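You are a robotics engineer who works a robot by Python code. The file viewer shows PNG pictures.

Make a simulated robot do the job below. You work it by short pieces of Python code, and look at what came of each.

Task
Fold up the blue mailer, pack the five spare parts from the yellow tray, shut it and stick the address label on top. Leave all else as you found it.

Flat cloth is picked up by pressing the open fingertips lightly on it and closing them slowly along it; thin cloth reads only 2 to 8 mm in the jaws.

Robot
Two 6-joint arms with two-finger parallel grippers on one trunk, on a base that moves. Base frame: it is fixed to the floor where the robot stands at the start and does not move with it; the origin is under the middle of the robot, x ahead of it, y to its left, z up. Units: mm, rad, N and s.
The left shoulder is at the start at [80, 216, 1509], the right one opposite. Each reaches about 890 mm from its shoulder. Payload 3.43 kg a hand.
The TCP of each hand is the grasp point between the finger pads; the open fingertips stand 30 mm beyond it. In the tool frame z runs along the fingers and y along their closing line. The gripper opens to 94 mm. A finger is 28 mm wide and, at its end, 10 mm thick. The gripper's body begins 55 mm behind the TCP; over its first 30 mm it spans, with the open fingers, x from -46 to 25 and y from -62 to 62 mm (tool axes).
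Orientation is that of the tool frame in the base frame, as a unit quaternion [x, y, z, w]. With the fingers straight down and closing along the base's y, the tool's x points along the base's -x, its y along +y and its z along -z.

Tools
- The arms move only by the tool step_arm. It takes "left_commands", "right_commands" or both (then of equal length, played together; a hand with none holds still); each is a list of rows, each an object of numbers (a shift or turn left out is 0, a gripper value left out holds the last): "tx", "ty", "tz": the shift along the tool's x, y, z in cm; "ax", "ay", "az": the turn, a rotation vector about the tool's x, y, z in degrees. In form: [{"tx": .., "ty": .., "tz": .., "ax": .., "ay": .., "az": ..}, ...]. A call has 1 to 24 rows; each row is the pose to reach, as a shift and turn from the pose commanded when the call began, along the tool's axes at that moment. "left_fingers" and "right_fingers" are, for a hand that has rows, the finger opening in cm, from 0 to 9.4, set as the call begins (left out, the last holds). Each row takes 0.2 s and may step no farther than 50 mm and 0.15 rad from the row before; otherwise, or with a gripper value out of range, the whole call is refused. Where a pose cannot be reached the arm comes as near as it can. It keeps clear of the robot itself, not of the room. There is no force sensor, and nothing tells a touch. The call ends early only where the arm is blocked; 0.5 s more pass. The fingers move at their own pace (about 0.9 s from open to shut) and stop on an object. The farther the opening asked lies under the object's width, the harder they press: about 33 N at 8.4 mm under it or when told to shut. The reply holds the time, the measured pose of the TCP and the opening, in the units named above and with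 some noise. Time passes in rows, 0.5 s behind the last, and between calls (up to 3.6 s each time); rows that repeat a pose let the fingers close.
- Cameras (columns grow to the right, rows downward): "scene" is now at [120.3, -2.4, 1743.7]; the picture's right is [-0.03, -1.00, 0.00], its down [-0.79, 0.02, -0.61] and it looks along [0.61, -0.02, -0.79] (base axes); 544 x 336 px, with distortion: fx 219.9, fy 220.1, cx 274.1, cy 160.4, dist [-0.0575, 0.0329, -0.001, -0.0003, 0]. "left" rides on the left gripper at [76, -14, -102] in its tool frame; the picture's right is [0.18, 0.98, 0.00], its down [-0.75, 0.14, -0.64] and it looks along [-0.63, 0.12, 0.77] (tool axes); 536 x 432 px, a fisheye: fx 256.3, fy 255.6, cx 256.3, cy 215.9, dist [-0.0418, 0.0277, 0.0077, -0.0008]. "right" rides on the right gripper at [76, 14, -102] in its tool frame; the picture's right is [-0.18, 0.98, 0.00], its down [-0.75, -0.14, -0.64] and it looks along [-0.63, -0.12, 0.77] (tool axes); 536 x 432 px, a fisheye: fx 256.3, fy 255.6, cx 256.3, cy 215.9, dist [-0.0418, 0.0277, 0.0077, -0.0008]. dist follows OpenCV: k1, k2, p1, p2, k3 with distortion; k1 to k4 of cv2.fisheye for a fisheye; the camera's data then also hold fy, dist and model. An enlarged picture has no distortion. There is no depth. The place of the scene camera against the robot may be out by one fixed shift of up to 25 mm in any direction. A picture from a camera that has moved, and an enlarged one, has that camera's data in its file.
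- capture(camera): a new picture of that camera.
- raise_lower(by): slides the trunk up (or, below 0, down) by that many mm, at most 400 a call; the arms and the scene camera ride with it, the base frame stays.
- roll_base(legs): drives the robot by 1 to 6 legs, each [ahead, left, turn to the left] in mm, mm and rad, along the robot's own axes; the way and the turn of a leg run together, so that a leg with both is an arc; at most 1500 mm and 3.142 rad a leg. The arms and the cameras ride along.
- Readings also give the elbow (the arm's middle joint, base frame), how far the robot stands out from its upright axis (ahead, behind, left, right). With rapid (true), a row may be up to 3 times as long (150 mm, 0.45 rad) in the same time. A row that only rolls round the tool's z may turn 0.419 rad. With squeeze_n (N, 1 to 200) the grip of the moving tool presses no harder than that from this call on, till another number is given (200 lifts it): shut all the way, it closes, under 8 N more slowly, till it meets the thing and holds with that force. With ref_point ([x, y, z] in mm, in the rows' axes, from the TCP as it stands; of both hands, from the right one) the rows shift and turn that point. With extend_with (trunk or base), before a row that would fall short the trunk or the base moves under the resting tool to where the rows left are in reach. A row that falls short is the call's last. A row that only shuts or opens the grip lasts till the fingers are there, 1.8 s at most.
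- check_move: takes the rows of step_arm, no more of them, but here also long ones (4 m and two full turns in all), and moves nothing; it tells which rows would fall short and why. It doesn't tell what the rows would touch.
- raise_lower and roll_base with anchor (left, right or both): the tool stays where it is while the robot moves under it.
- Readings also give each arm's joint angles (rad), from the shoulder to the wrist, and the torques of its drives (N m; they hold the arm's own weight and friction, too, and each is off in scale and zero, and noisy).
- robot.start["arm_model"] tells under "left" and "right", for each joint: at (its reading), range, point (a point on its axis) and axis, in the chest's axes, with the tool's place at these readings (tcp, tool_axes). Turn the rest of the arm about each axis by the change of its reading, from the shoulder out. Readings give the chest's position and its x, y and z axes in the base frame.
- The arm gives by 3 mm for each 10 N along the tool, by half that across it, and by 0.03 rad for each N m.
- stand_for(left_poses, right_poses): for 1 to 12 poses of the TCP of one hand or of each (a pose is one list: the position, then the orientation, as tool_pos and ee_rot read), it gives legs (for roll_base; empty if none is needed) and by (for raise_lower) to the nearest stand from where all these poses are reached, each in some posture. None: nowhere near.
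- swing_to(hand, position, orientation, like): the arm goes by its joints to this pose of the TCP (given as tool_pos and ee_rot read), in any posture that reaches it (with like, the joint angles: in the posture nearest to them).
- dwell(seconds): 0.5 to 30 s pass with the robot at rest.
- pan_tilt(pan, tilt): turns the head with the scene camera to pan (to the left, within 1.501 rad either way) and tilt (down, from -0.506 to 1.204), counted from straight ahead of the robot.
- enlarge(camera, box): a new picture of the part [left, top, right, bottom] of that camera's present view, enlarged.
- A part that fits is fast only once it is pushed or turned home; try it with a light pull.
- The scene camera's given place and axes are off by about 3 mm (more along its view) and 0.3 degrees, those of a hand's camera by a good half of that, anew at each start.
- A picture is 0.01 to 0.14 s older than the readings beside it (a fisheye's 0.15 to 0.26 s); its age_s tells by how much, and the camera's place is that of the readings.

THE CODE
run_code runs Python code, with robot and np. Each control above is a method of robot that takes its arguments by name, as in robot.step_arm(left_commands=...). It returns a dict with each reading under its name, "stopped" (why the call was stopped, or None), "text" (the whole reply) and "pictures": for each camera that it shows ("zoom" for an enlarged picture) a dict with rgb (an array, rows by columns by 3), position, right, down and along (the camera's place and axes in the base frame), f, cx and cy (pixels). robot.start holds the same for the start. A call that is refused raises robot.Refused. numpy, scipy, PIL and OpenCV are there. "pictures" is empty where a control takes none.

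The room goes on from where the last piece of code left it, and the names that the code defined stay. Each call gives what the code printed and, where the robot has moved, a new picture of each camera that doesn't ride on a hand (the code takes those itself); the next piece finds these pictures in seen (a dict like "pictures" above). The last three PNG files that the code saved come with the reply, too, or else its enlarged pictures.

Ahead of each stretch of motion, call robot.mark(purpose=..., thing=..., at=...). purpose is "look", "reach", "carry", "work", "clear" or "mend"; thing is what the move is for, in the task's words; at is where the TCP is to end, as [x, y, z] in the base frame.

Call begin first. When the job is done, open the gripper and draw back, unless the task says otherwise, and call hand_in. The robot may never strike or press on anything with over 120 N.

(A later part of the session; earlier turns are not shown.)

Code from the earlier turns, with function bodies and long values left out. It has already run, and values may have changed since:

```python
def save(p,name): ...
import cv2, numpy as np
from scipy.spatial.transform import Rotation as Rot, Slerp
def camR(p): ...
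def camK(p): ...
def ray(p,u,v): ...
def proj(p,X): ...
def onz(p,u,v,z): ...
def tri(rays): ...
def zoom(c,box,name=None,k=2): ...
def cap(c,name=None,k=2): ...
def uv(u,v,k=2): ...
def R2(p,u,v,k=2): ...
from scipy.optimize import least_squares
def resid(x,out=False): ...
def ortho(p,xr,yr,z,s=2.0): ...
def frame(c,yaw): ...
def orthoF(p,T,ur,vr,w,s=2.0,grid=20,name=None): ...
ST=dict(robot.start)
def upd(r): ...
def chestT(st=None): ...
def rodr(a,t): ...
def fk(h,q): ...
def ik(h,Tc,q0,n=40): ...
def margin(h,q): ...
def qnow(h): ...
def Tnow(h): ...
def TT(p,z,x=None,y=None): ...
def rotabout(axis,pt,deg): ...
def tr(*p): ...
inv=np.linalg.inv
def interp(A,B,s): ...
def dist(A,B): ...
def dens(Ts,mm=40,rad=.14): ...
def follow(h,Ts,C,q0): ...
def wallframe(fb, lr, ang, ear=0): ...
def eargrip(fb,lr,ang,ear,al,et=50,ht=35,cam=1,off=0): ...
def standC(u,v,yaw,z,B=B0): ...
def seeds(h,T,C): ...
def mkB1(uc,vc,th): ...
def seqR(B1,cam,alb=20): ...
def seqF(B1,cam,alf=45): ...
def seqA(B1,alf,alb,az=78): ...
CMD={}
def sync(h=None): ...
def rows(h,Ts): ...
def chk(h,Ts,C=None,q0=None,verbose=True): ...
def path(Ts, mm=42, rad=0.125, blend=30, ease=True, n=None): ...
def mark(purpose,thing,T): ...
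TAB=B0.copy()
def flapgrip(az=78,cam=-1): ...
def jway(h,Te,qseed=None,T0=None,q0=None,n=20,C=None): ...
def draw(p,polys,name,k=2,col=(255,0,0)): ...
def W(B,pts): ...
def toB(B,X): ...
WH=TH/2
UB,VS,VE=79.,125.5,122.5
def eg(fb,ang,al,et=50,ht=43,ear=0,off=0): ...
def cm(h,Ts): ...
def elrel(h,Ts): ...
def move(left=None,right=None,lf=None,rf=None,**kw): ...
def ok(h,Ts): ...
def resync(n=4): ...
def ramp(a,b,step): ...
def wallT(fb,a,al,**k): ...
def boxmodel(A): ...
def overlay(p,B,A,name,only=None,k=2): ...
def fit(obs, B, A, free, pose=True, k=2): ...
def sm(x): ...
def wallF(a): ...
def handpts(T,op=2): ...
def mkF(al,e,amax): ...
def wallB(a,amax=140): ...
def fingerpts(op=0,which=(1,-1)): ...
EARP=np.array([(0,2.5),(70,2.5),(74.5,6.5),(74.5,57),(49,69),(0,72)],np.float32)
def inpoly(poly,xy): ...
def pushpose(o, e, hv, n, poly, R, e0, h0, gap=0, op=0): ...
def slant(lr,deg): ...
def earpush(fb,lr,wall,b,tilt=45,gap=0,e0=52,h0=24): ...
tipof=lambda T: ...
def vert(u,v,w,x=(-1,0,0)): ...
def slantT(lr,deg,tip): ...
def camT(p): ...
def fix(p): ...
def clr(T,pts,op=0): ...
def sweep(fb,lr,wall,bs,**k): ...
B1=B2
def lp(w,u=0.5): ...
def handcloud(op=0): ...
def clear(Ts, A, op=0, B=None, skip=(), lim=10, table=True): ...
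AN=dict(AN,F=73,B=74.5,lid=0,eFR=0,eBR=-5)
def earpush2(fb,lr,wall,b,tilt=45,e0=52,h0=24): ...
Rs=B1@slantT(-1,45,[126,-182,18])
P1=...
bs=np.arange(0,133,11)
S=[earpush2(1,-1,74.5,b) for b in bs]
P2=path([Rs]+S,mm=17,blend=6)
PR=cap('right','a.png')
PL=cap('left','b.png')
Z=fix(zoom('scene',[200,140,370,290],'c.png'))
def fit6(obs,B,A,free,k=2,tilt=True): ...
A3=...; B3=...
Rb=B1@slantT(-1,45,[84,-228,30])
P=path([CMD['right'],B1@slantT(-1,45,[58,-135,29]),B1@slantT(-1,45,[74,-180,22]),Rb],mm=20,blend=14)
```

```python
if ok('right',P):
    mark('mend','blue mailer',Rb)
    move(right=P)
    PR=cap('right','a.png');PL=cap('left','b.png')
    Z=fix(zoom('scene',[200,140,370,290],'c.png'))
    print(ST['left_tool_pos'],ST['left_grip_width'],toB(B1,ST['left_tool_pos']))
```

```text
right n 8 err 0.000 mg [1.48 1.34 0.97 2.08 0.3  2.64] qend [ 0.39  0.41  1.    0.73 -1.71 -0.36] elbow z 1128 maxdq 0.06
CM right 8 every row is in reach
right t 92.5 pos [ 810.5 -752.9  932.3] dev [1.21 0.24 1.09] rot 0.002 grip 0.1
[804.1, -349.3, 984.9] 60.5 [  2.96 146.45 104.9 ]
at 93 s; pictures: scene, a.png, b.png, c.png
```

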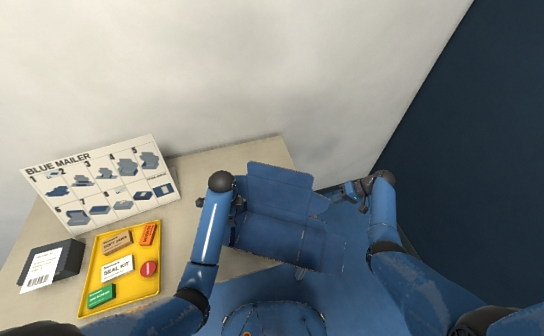

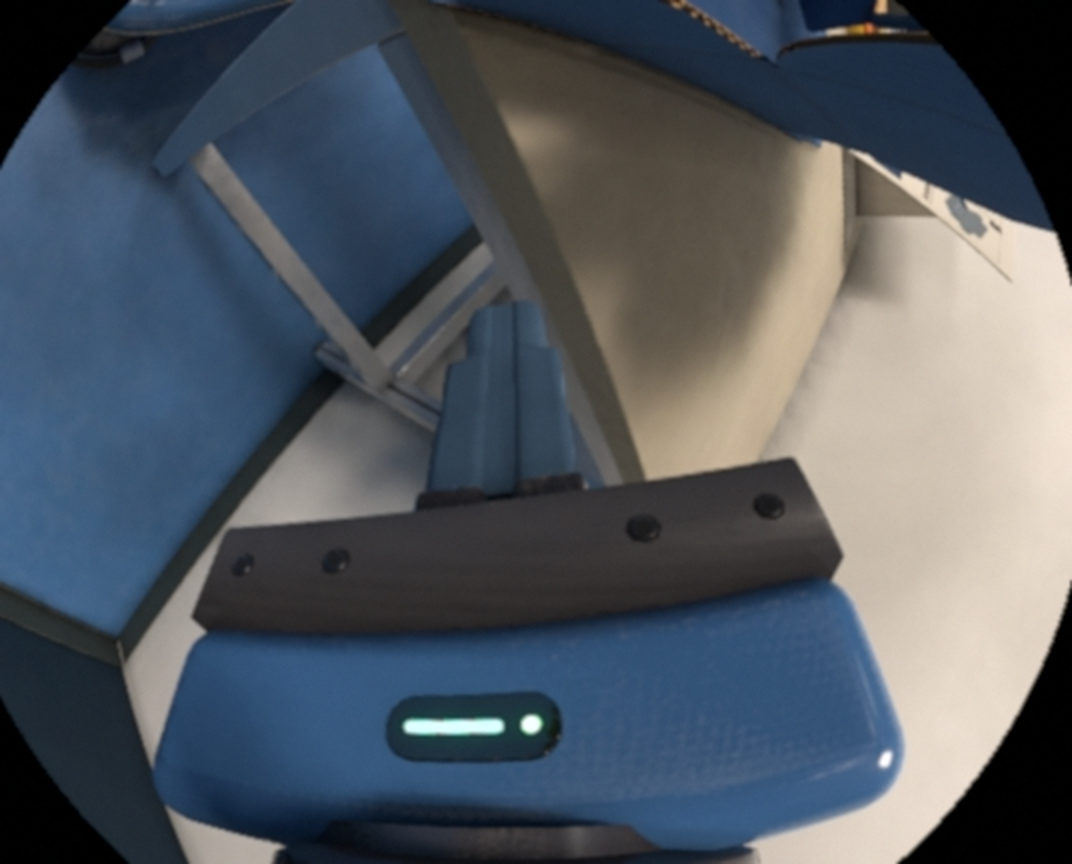

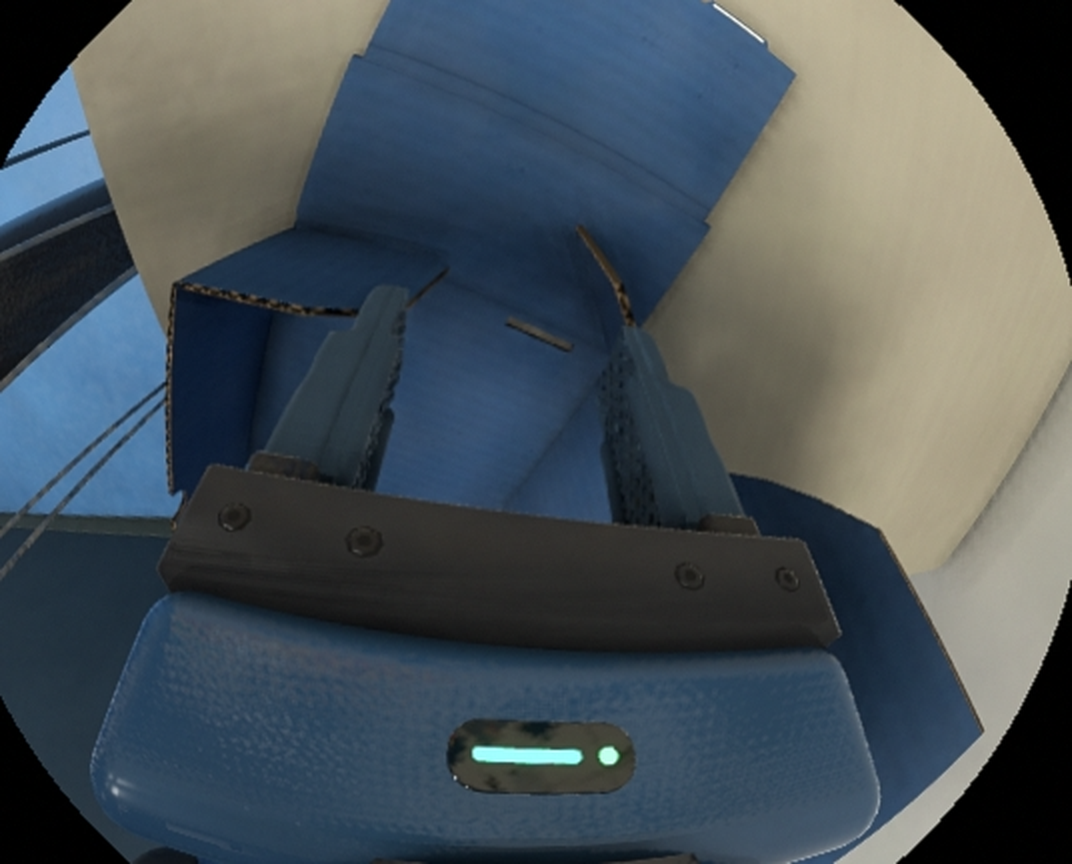

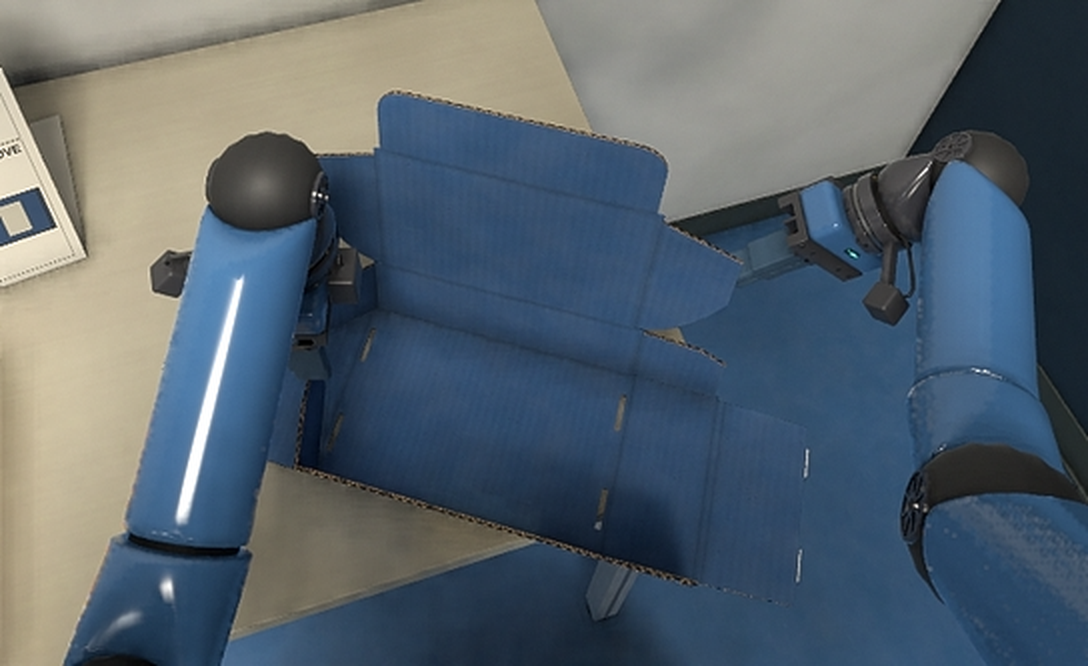

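```python
B3,A3=fit([(Z,'F',2,294,466),(Z,'lid',1,664,215),(Z,'lid',2,374,149),(Z,'base',3,627,372),(Z,'base',2,379,309),(Z,'iR',1,797,604),(Z,'iR',2,809,425),(Z,'eFR',3,697,584),(PL,'oL',1,355,55),(PL,'oL',2,711,227),(PL,'iL',2,795,75)],B1@frame([-45,5,0],-15),A3,['F','B','lid'])
hov=B3@vert(0,30,92,(0,1,0))
P=path([CMD['left'],tr(0,0,24)@CMD['left'],hov],mm=30,blend=14)
if ok('left',P):
    mark('mend','floor of the blue mailer',B3@vert(0,30,0,(0,1,0)))
    move(left=P)
    A3.update(F=72,B=72,eBL=65,eFL=70,lid=-2)
    PL=cap('left');overlay(PL,B3,A3,'a.png')
    Z=fix(zoom('scene',[200,140,370,290]));overlay(Z,B3,A3,'c.png')
```

```text
shift [-4.    1.53 -0.36] {'F': np.float64(77.2), 'B': np.float64(72.6), 'lid': np.float64(13.4)} res [0.1 2.  0.5 6.6 5.1 3.4 2.6 0.5 2.8 2.4 2.7]
left n 6 err 0.000 mg [1.38 1.26 0.71 2.86 0.04 1.6 ] qend [-0.49  0.11  1.85  0.   -1.96 -1.37] elbow z 1121 maxdq 0.07
CM left 6 every row is in reach
left t 94.2 pos [ 742.9 -448.2 1001.3] dev [ 2.2   0.97 -0.7 ] rot 0.005 grip 60.5
at 94 s; pictures: scene, a.png, c.png
```

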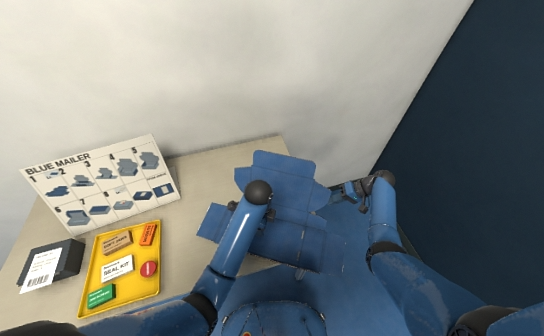

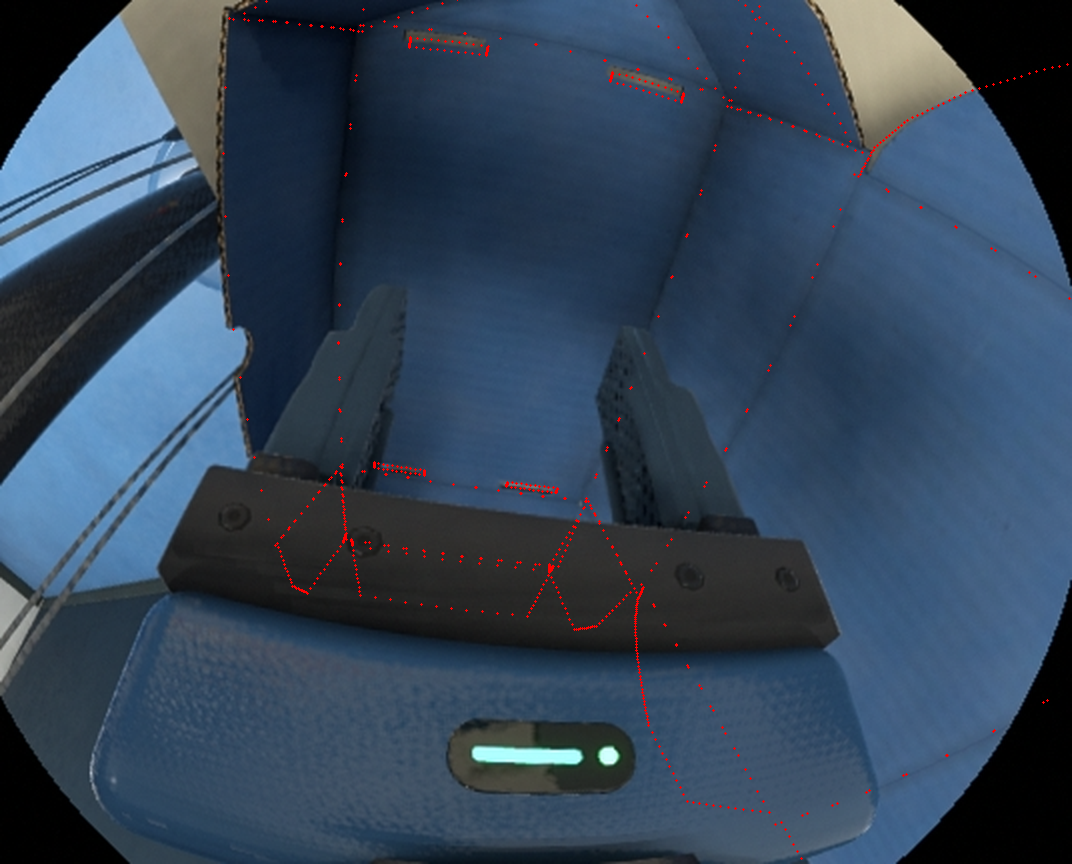

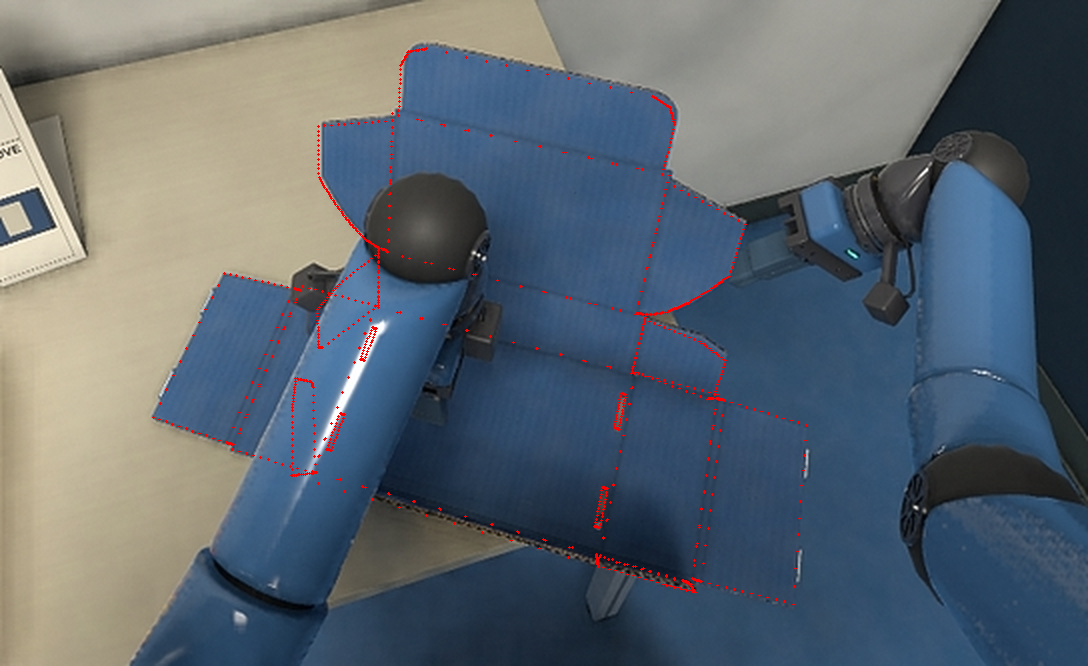

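```python
def lh(B,w,v=22): return B@vert(0,v,w,(0,1,0))
P=path([CMD['left'],lh(B3,45),lh(B3,6)],mm=32,blend=14)+[lh(B3,1.5),lh(B3,-0.8)]
S=[lh(interp(B3,B1,s),-0.8) for s in np.linspace(0,1,6)]
P2=path(S,mm=16,rad=.06,blend=2)
if ok('left',P+P2):
    move(left=P,lf=92);print(ST['left_joint torques'])
    mark('mend','blue mailer',P2[-1])
    move(left=P2)
    PL=cap('left');overlay(PL,B1,A3,'a.png')
    Z=fix(zoom('scene',[200,130,370,280]));overlay(Z,B1,A3,'c.png')
```

```text
left n 12 err 0.000 mg [1.35 1.23 0.76 2.86 0.1  1.64] qend [-0.48  0.2   1.44  0.   -1.64 -1.12] elbow z 1119 maxdq 0.09
CM left 12 every row is in reach
left t 95.7 pos [ 738.8 -457.1  914. ] dev [ 1.63 -0.75  4.8 ] rot 0.004 grip 91.9
[0.05, 8.03, 0.47, 4.17, 0.17, 0.25, -0.27]
left t 97.3 pos [ 778.6 -470.7  913.1] dev [0.81 0.27 3.9 ] rot 0.002 grip 91.8
at 97 s; pictures: scene, a.png, c.png
```

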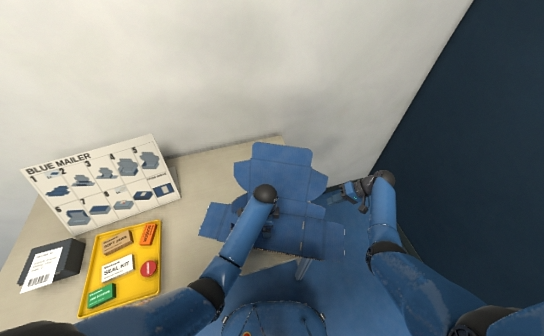

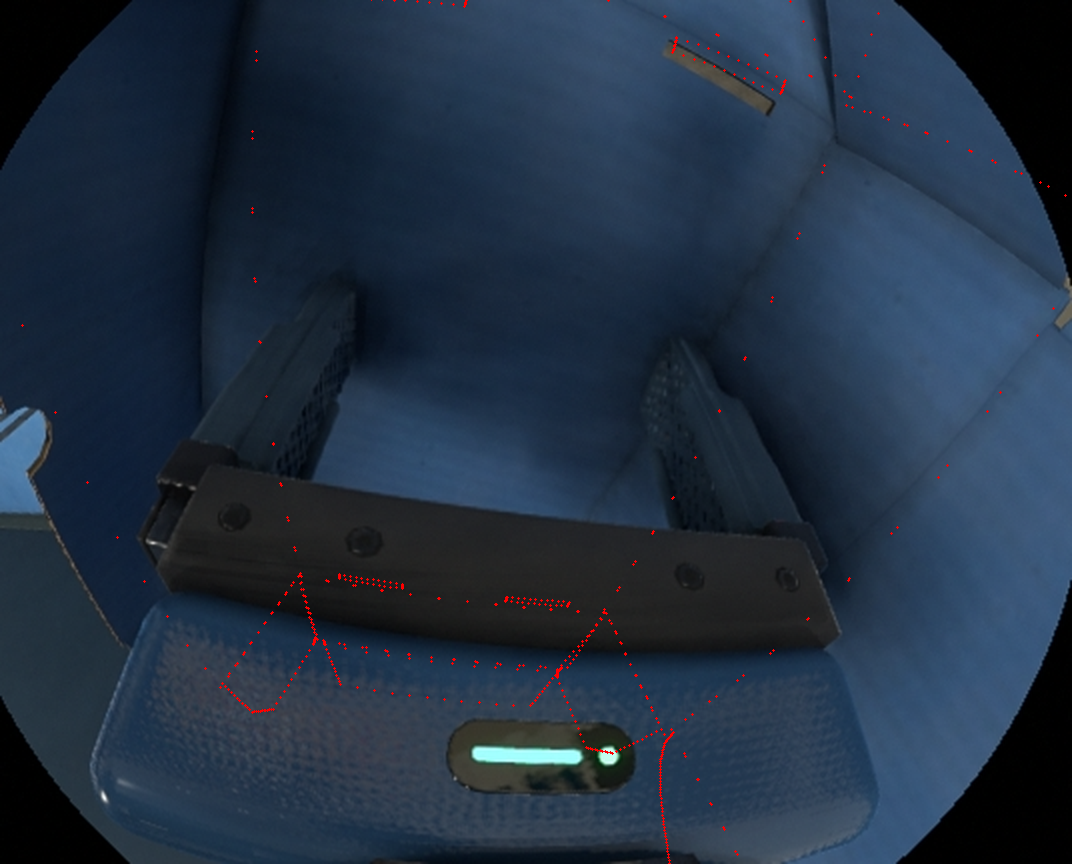

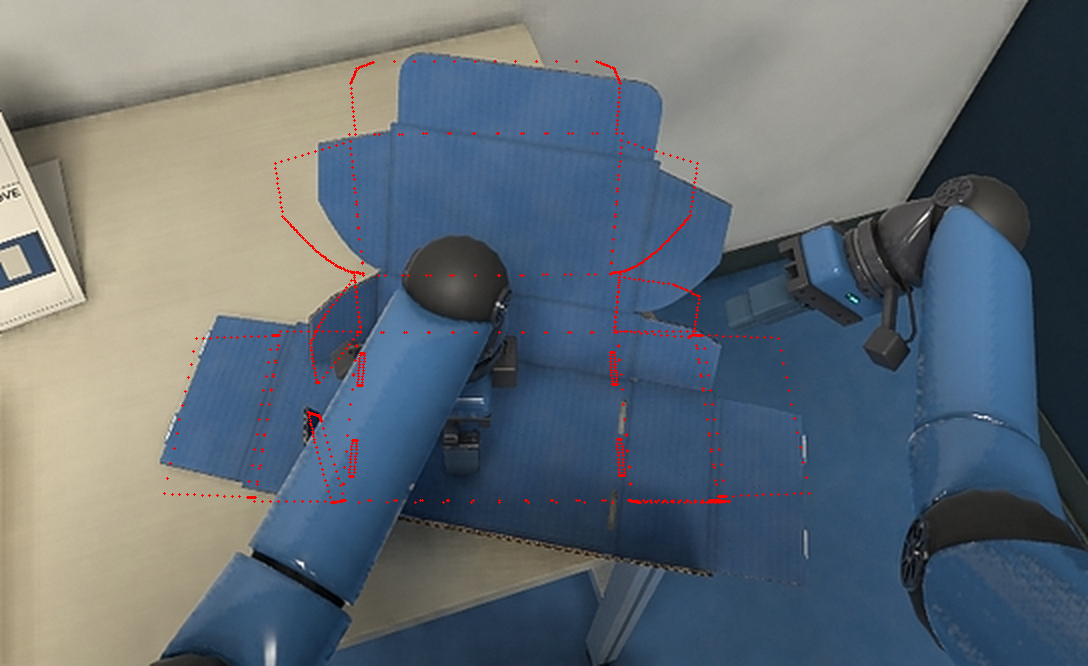

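```python
B4,A=fit([(Z,'iL',1,160,462),(Z,'iL',2,217,315),(Z,'lid',1,660,161),(Z,'lid',2,391,124),(Z,'base',3,630,381),(Z,'iR',1,802,584),(Z,'iR',2,802,416),(Z,'eFR',3,713,573),(Z,'wR',6,731,205),(Z,'wL',6,319,144),(Z,'eBR',3,721,345),(PL,'B',3,836,141)],B1@frame([-18,-10,0],-9),A3,['F','B','lid','eBR'])
B1=B4;AN=A
overlay(Z,B1,AN,'a.png')
print(toB(B1,ST['left_tool_pos']),tipof(inv(B1)@CMD['right']),toB(TAB,B1[:3,3]),np.degrees(np.arctan2(B1[1,0],B1[0,0])))
```

```text
shift [-8.3  10.69 -1.49] {'F': np.float64(77.0), 'B': np.float64(60.8), 'lid': np.float64(3.8), 'eBR': np.float64(3.3)} res [1.1 0.7 2.  0.7 2.3 0.7 1.4 1.1 0.2 1.5 0.3 4.7]
[21.11 24.82 33.1 ] [ 148.58 -206.24   30.  ] [-71.81 -62.23   0.  ] -21.33253590148031
at 97 s; pictures: a.png
```

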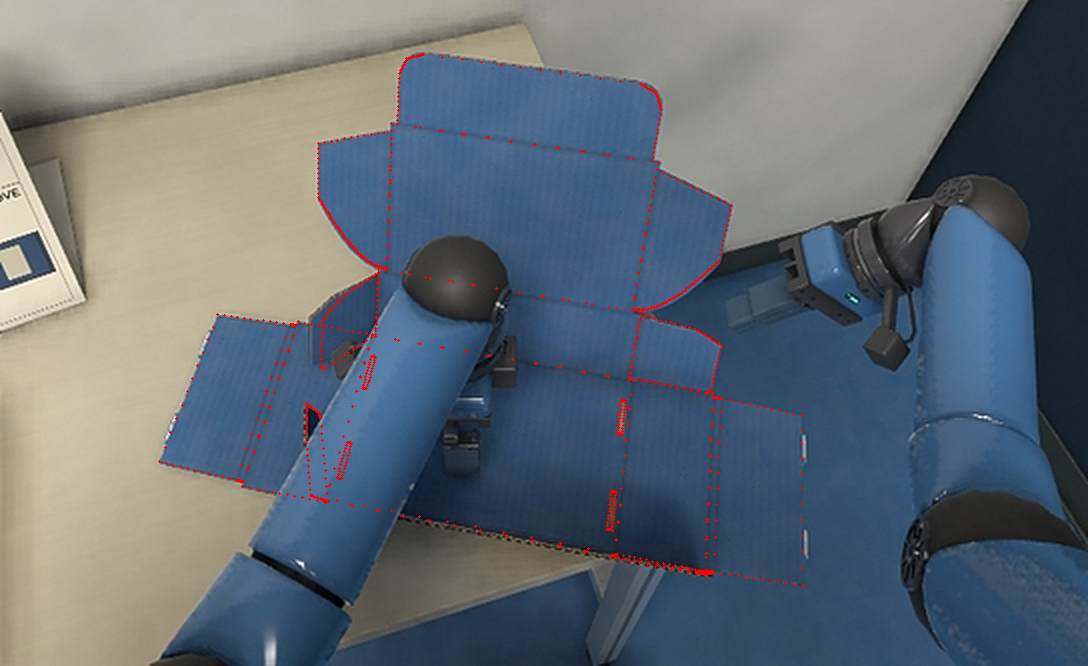

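```python
wl=63
t0=tipof(inv(B1)@earpush2(1,-1,wl,0));print(t0)
Rs=B1@slantT(-1,45,[t0[0]+12,-184,17])
P1=path([CMD['right'],Rs],mm=25)
bs=np.arange(0,138,11.4)
S=[B1@earpush(1,-1,wl,b,h0=26) for b in bs]
print([tipof(inv(B1)@T).round().tolist() for T in S])
for b,T in list(zip(bs,S))[::3]: clear([T],dict(AN,eBR=b))
S[0]=B1@slantT(-1,45,[t0[0]+2,-176,16])
P2=path([Rs]+S,mm=17,blend=6)
if ok('right',P1+P2):
    mark('work','right back ear of the blue mailer',P2[-1])
    move(right=P1+P2)
    Z=fix(zoom('scene',[200,130,370,280]));overlay(Z,B1,dict(AN,eBR=136),'c.png')
    PR=cap('right');overlay(PR,B1,dict(AN,eBR=136),'a.png',only=['eBR','B','wR','oR'])
```

```text
[ 119.48 -174.5     7.46]
[[120.0, -174.0, 10.0], [105.0, -179.0, 17.0], [90.0, -179.0, 25.0], [77.0, -176.0, 31.0], [67.0, -171.0, 35.0], [58.0, -164.0, 40.0], [51.0, -154.0, 43.0], [46.0, -142.0, 46.0], [44.0, -130.0, 48.0], [45.0, -121.0, 49.0], [47.0, -111.0, 50.0], [51.0, -102.0, 49.0], [57.0, -93.0, 47.0]]
near: {('finger', 'eBR'): (0.2, 0)}
near: {('finger', 'eBR'): (0.2, 0)}
near: {('finger', 'eBR'): (0.5, 0)}
near: {('finger', 'eBR'): (1.3, 0)}
near: {('finger', 'eBR'): (1.1, 0)}
right n 13 err 0.000 mg [1.49 1.13 0.92 2.08 0.34 2.73] qend [ 0.14  0.01  1.6   0.78 -1.55  0.08] elbow z 1115 maxdq 0.09
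CM right 13 every row is in reach
right t 100.8 pos [ 760.3 -612.3  948.2] dev [-1.02  0.44 -0.22] rot 0.005 grip 0.1
at 101 s; pictures: scene, c.png, a.png
```

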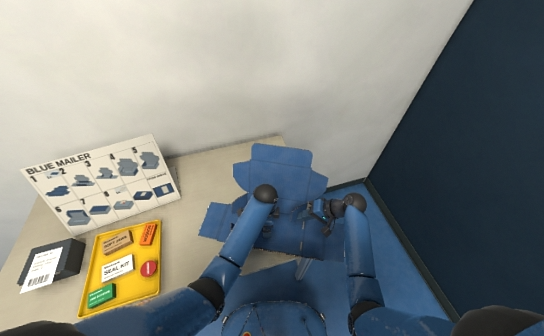

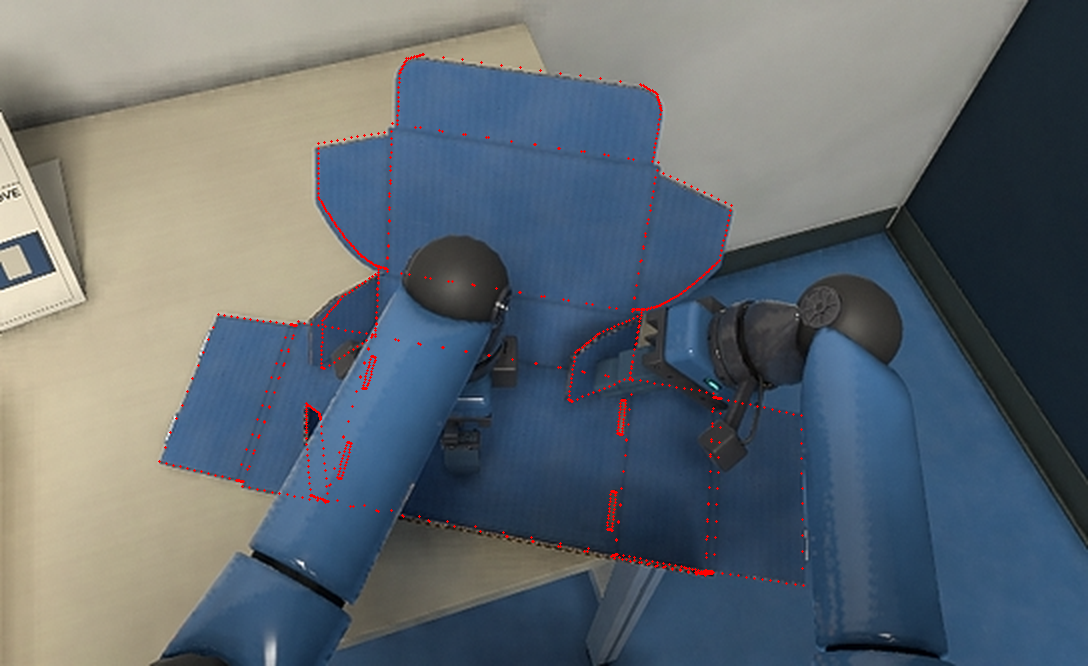

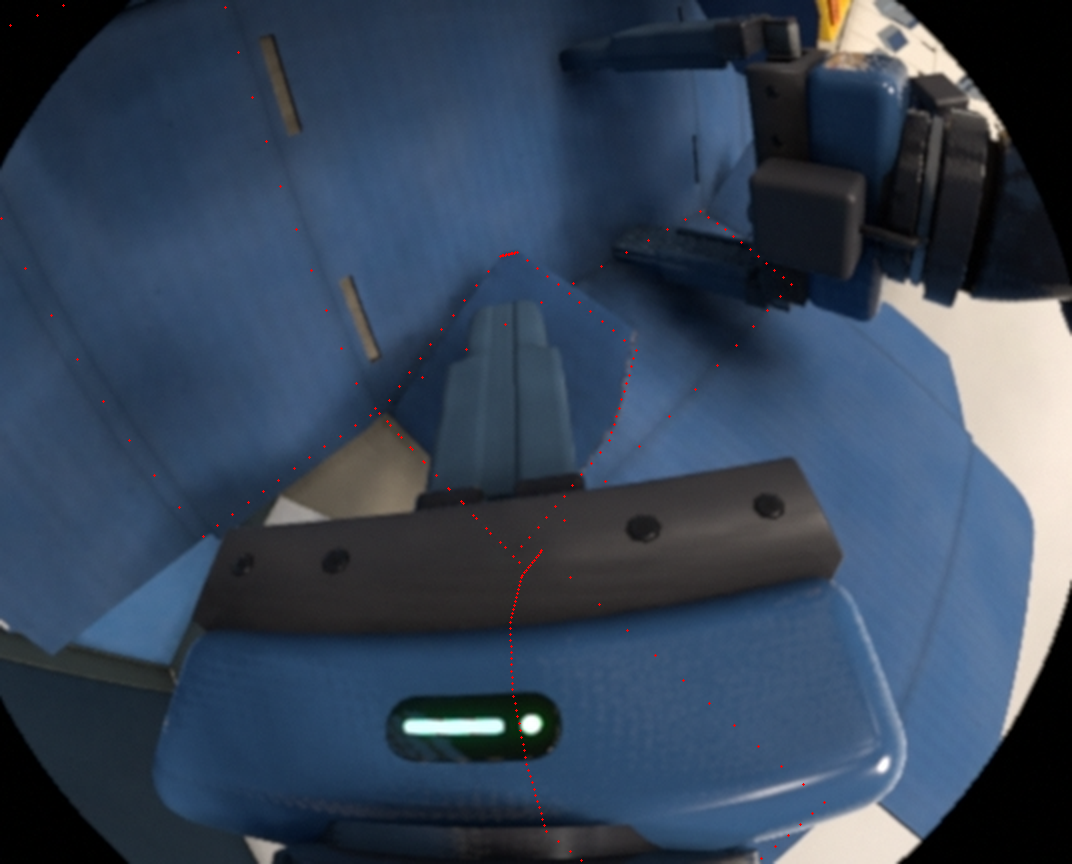

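```python
back=[B1@earpush(1,-1,wl,b,h0=26) for b in(118,95,75)]
way=[B1@slantT(-1,45,p) for p in([22,-182,44],[-40,-220,38],[-112,-224,28],[-119,-190,20])]
P1=path([CMD['right']]+back+way,mm=36,blend=16)
AN.update(eBR=72,F=75,B=62)
clear(P1[3:],AN)
S=sweep(-1,-1,76,np.arange(0,141,11.6),h0=26)
P2=path([P1[-1]]+S,mm=17,blend=6)
clear(P2,dict(AN),skip=('eFR',))
if ok('right',P1+P2):
    mark('reach','right front ear of the blue mailer',P1[-1])
    move(right=P1)
    mark('work','right front ear of the blue mailer',P2[-1])
    move(right=P2)
    Z=fix(zoom('scene',[200,130,370,280]));overlay(Z,B1,dict(AN,eFR=139,F=71),'c.png')
    PR=cap('right');overlay(PR,B1,dict(AN,eFR=139,F=71),'a.png',only=['eFR','F','eBR','oR'])
```

```text
near: {}
near: {}
right n 20 err 0.000 mg [1.19 0.73 0.66 2.08 0.14 2.64] qend [ 0.11 -0.27  1.86  0.78 -1.51  0.09] elbow z 1114 maxdq 0.10
CM right 20 right hand would fall short: row 7, 8, 9, 10, 11, 12 (row 7: the arm would meet the robot's body; short by 23.0 mm and 0.0 rad; another posture of the arm reaches the last pose; with extend_with the robot looks for a place from which the rows are in reach)
at 101 s; pictures: scene
```

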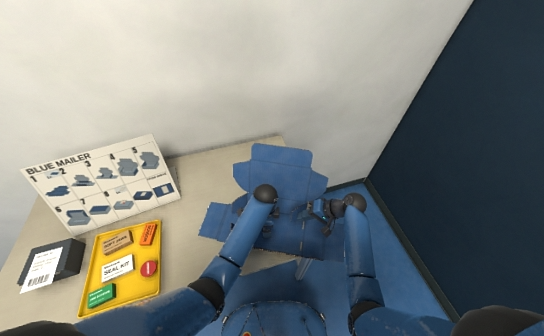

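```python
for tl in(25,15):
    t0=tipof(earpush(-1,-1,76,0,tilt=tl,h0=28,e0=56))
    way=[B1@slantT(-1,t,p) for t,p in((43,[22,-182,44]),(34,[-40,-219,38]),(tl,[t0[0]-4,-222,30]),(tl,[t0[0]-9,-190,24]))]
    P1=path([CMD['right']]+back+way,mm=36,blend=16)
    S=[B1@earpush(-1,-1,76,b,tilt=tl+(38-tl)*sm(b/110),h0=28,e0=56-4*sm(b/60)) for b in np.arange(0,141,11.6)]
    P2=path([P1[-1]]+S,mm=17,blend=6)
    print(tl,t0,[tipof(inv(B1)@T).round().tolist() for T in S[::3]])
    clear(P1[3:],AN);clear(P2,dict(AN),skip=('eFR',))
    good=ok('right',P1+P2)
    if good:break
```

```text
25 [-109.64 -178.5    22.37] [[-110.0, -178.0, 22.0], [-70.0, -177.0, 32.0], [-42.0, -154.0, 38.0], [-35.0, -121.0, 43.0], [-47.0, -93.0, 44.0]]
near: {('finger', 'eFR'): (9.4, 4)}
near: {}
right n 20 err 0.000 mg [1.42 0.67 0.47 2.08 0.22 2.8 ] qend [ 0.03 -0.27  1.92  0.65 -1.52  0.2 ] elbow z 1114 maxdq 0.11
CM right 20 right hand would fall short: row 7, 8 (row 7: the arm would meet the robot's body; short by 6.0 mm and 0.017 rad; another posture of the arm reaches the last pose; with extend_with the robot looks for a place from which the rows are in reach)
15 [-110.11 -178.5    22.25] [[-110.0, -179.0, 22.0], [-72.0, -178.0, 31.0], [-42.0, -154.0, 38.0], [-35.0, -121.0, 43.0], [-47.0, -93.0, 44.0]]
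near: {('finger', 'eFR'): (8.9, 4)}
near: {}
right n 19 err 0.000 mg [1.42 0.68 0.42 2.08 0.22 2.77] qend [ 0.03 -0.27  1.92  0.65 -1.52  0.2 ] elbow z 1114 maxdq 0.18
CM right 19 every row is in reach
at 101 s; pictures: scene
```

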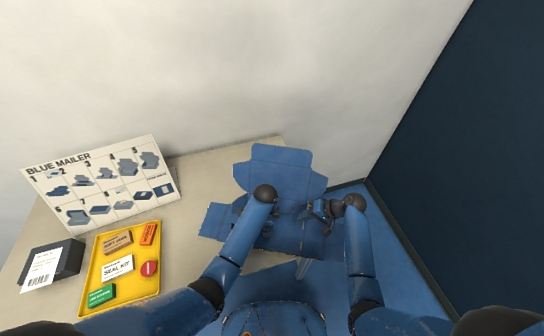

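```python
mark('reach','right front ear of the blue mailer',P1[-1])
move(right=P1)
mark('work','right front ear of the blue mailer',P2[-1])
move(right=P2)
Z=fix(zoom('scene',[200,130,370,280]));overlay(Z,B1,dict(AN,eFR=139,F=71),'c.png')
PR=cap('right');overlay(PR,B1,dict(AN,eFR=139,F=71),'a.png',only=['eFR','F','eBR','oR'])
```

```text
right t 103.0 pos [ 566.5 -626.3  933. ] dev [-0.51  0.73  0.02] rot 0.002 grip 0.1
right t 105.4 pos [ 664.8 -571.6  948.1] dev [-0.48  0.71  0.79] rot 0.005 grip 0.1
at 105 s; pictures: scene, c.png, a.png
```

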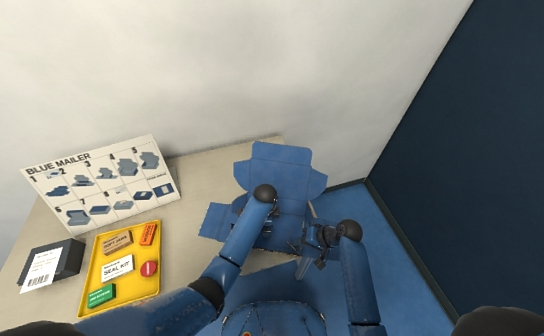

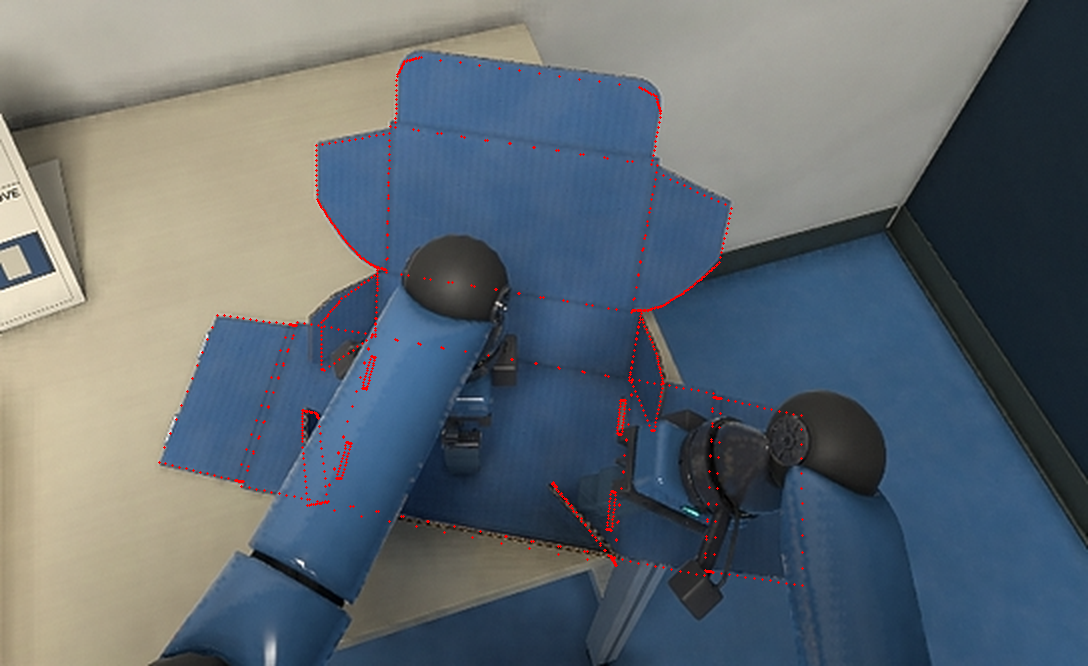

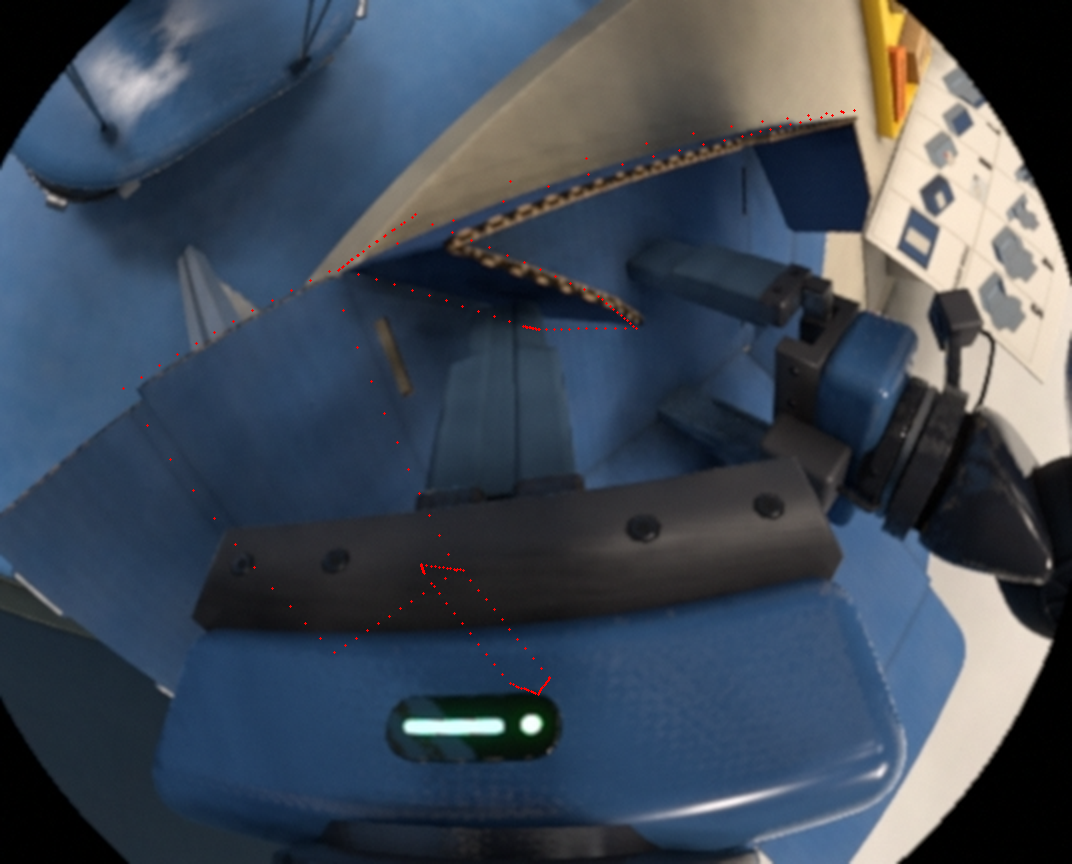

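```python
FLAP=np.array([(0,-80),(75,-80),(75,-76),(154.5,-73),(154.5,73),(75,76),(75,80),(0,80)],np.float32)
def flappush(lr,g,tilt,r0,u0=0,op=0,gap=0):
    a=np.radians(g);e=np.array([0,lr*np.cos(a),np.sin(a)]);n=np.array([0,-lr*np.sin(a),np.cos(a)])
    return B1@pushpose(np.array([0,lr*VS,WH]),e,np.array([1.,0,0]),n,FLAP,slant(lr,tilt),r0,u0,gap=gap,op=op)
gs=np.arange(0,93,7.1)
def fp(g,lr=-1,u0=4): return flappush(lr,g,58-22*sm((g-25)/65),130-18*sm((g-15)/55),u0)
S=[fp(g) for g in gs]
print([tipof(inv(B1)@T).round().tolist() for T in S])
t0=tipof(inv(B1)@S[0])
AN.update(eFR=73,F=72)
back=[B1@earpush(-1,-1,76,b,tilt=38,h0=28) for b in(120,95,75)]
way=[B1@slantT(-1,t,p) for t,p in((42,[-30,-200,44]),(52,[4,-300,26]),(58,[4,-304,-14]),(58,[4,-284,t0[2]-4]))]
P1=path([CMD['right']]+back+way,mm=38,blend=16)
P2=path([P1[-1]]+S,mm=21,blend=8)
clear(P1[3:],AN)
for g,T in list(zip(gs,S))[::3]: clear([T],dict(AN,oR=g))
good=ok('right',P1+P2)
```

```text
[[4.0, -256.0, -33.0], [4.0, -258.0, -12.0], [4.0, -258.0, 8.0], [4.0, -254.0, 28.0], [4.0, -246.0, 45.0], [4.0, -236.0, 60.0], [4.0, -224.0, 73.0], [4.0, -211.0, 83.0], [4.0, -197.0, 91.0], [4.0, -185.0, 98.0], [4.0, -172.0, 104.0], [4.0, -159.0, 109.0], [4.0, -145.0, 112.0], [4.0, -130.0, 113.0]]
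near: {}
near: {('finger', 'iR'): (1.0, 0)}
near: {('finger', 'iR'): (1.2, 0)}
near: {('finger', 'iR'): (1.2, 0)}
near: {('finger', 'iR'): (1.2, 0)}
near: {('finger', 'iR'): (1.1, 0)}
right n 23 err 0.000 mg [1.06 0.9  0.54 1.94 0.08 2.35] qend [ 0.15 -0.12  2.02  0.65 -1.81  0.25] elbow z 1114 maxdq 0.22
CM right 23 every row is in reach
at 105 s; pictures: scene
```

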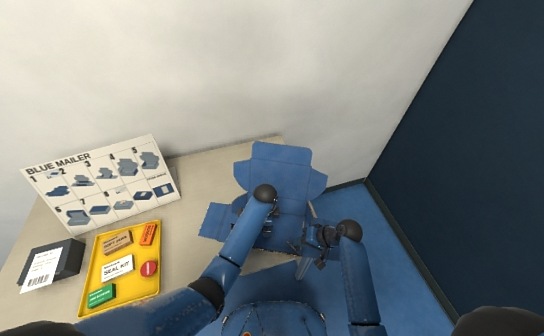

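```python
mark('reach','right side wall of the blue mailer',P1[-1])
move(right=P1)
mark('work','right side wall of the blue mailer',P2[-1])
move(right=P2)
A=dict(AN,oR=92,eFR=92,eBR=92)
Z=fix(zoom('scene',[200,130,370,280]));overlay(Z,B1,A,'c.png')
PR=cap('right');overlay(PR,B1,A,'a.png',only=['eFR','F','eBR','oR','iR'])
cap('left','b.png')
```

```text
right t 107.5 pos [ 641.7 -775.1  857.6] dev [ 0.63  0.74 -0.86] rot 0.006 grip 0.1
right t 110.7 pos [ 701.  -623.9 1018.3] dev [1.07 1.21 0.61] rot 0.005 grip 0.1
at 111 s; pictures: scene, c.png, a.png, b.png
```

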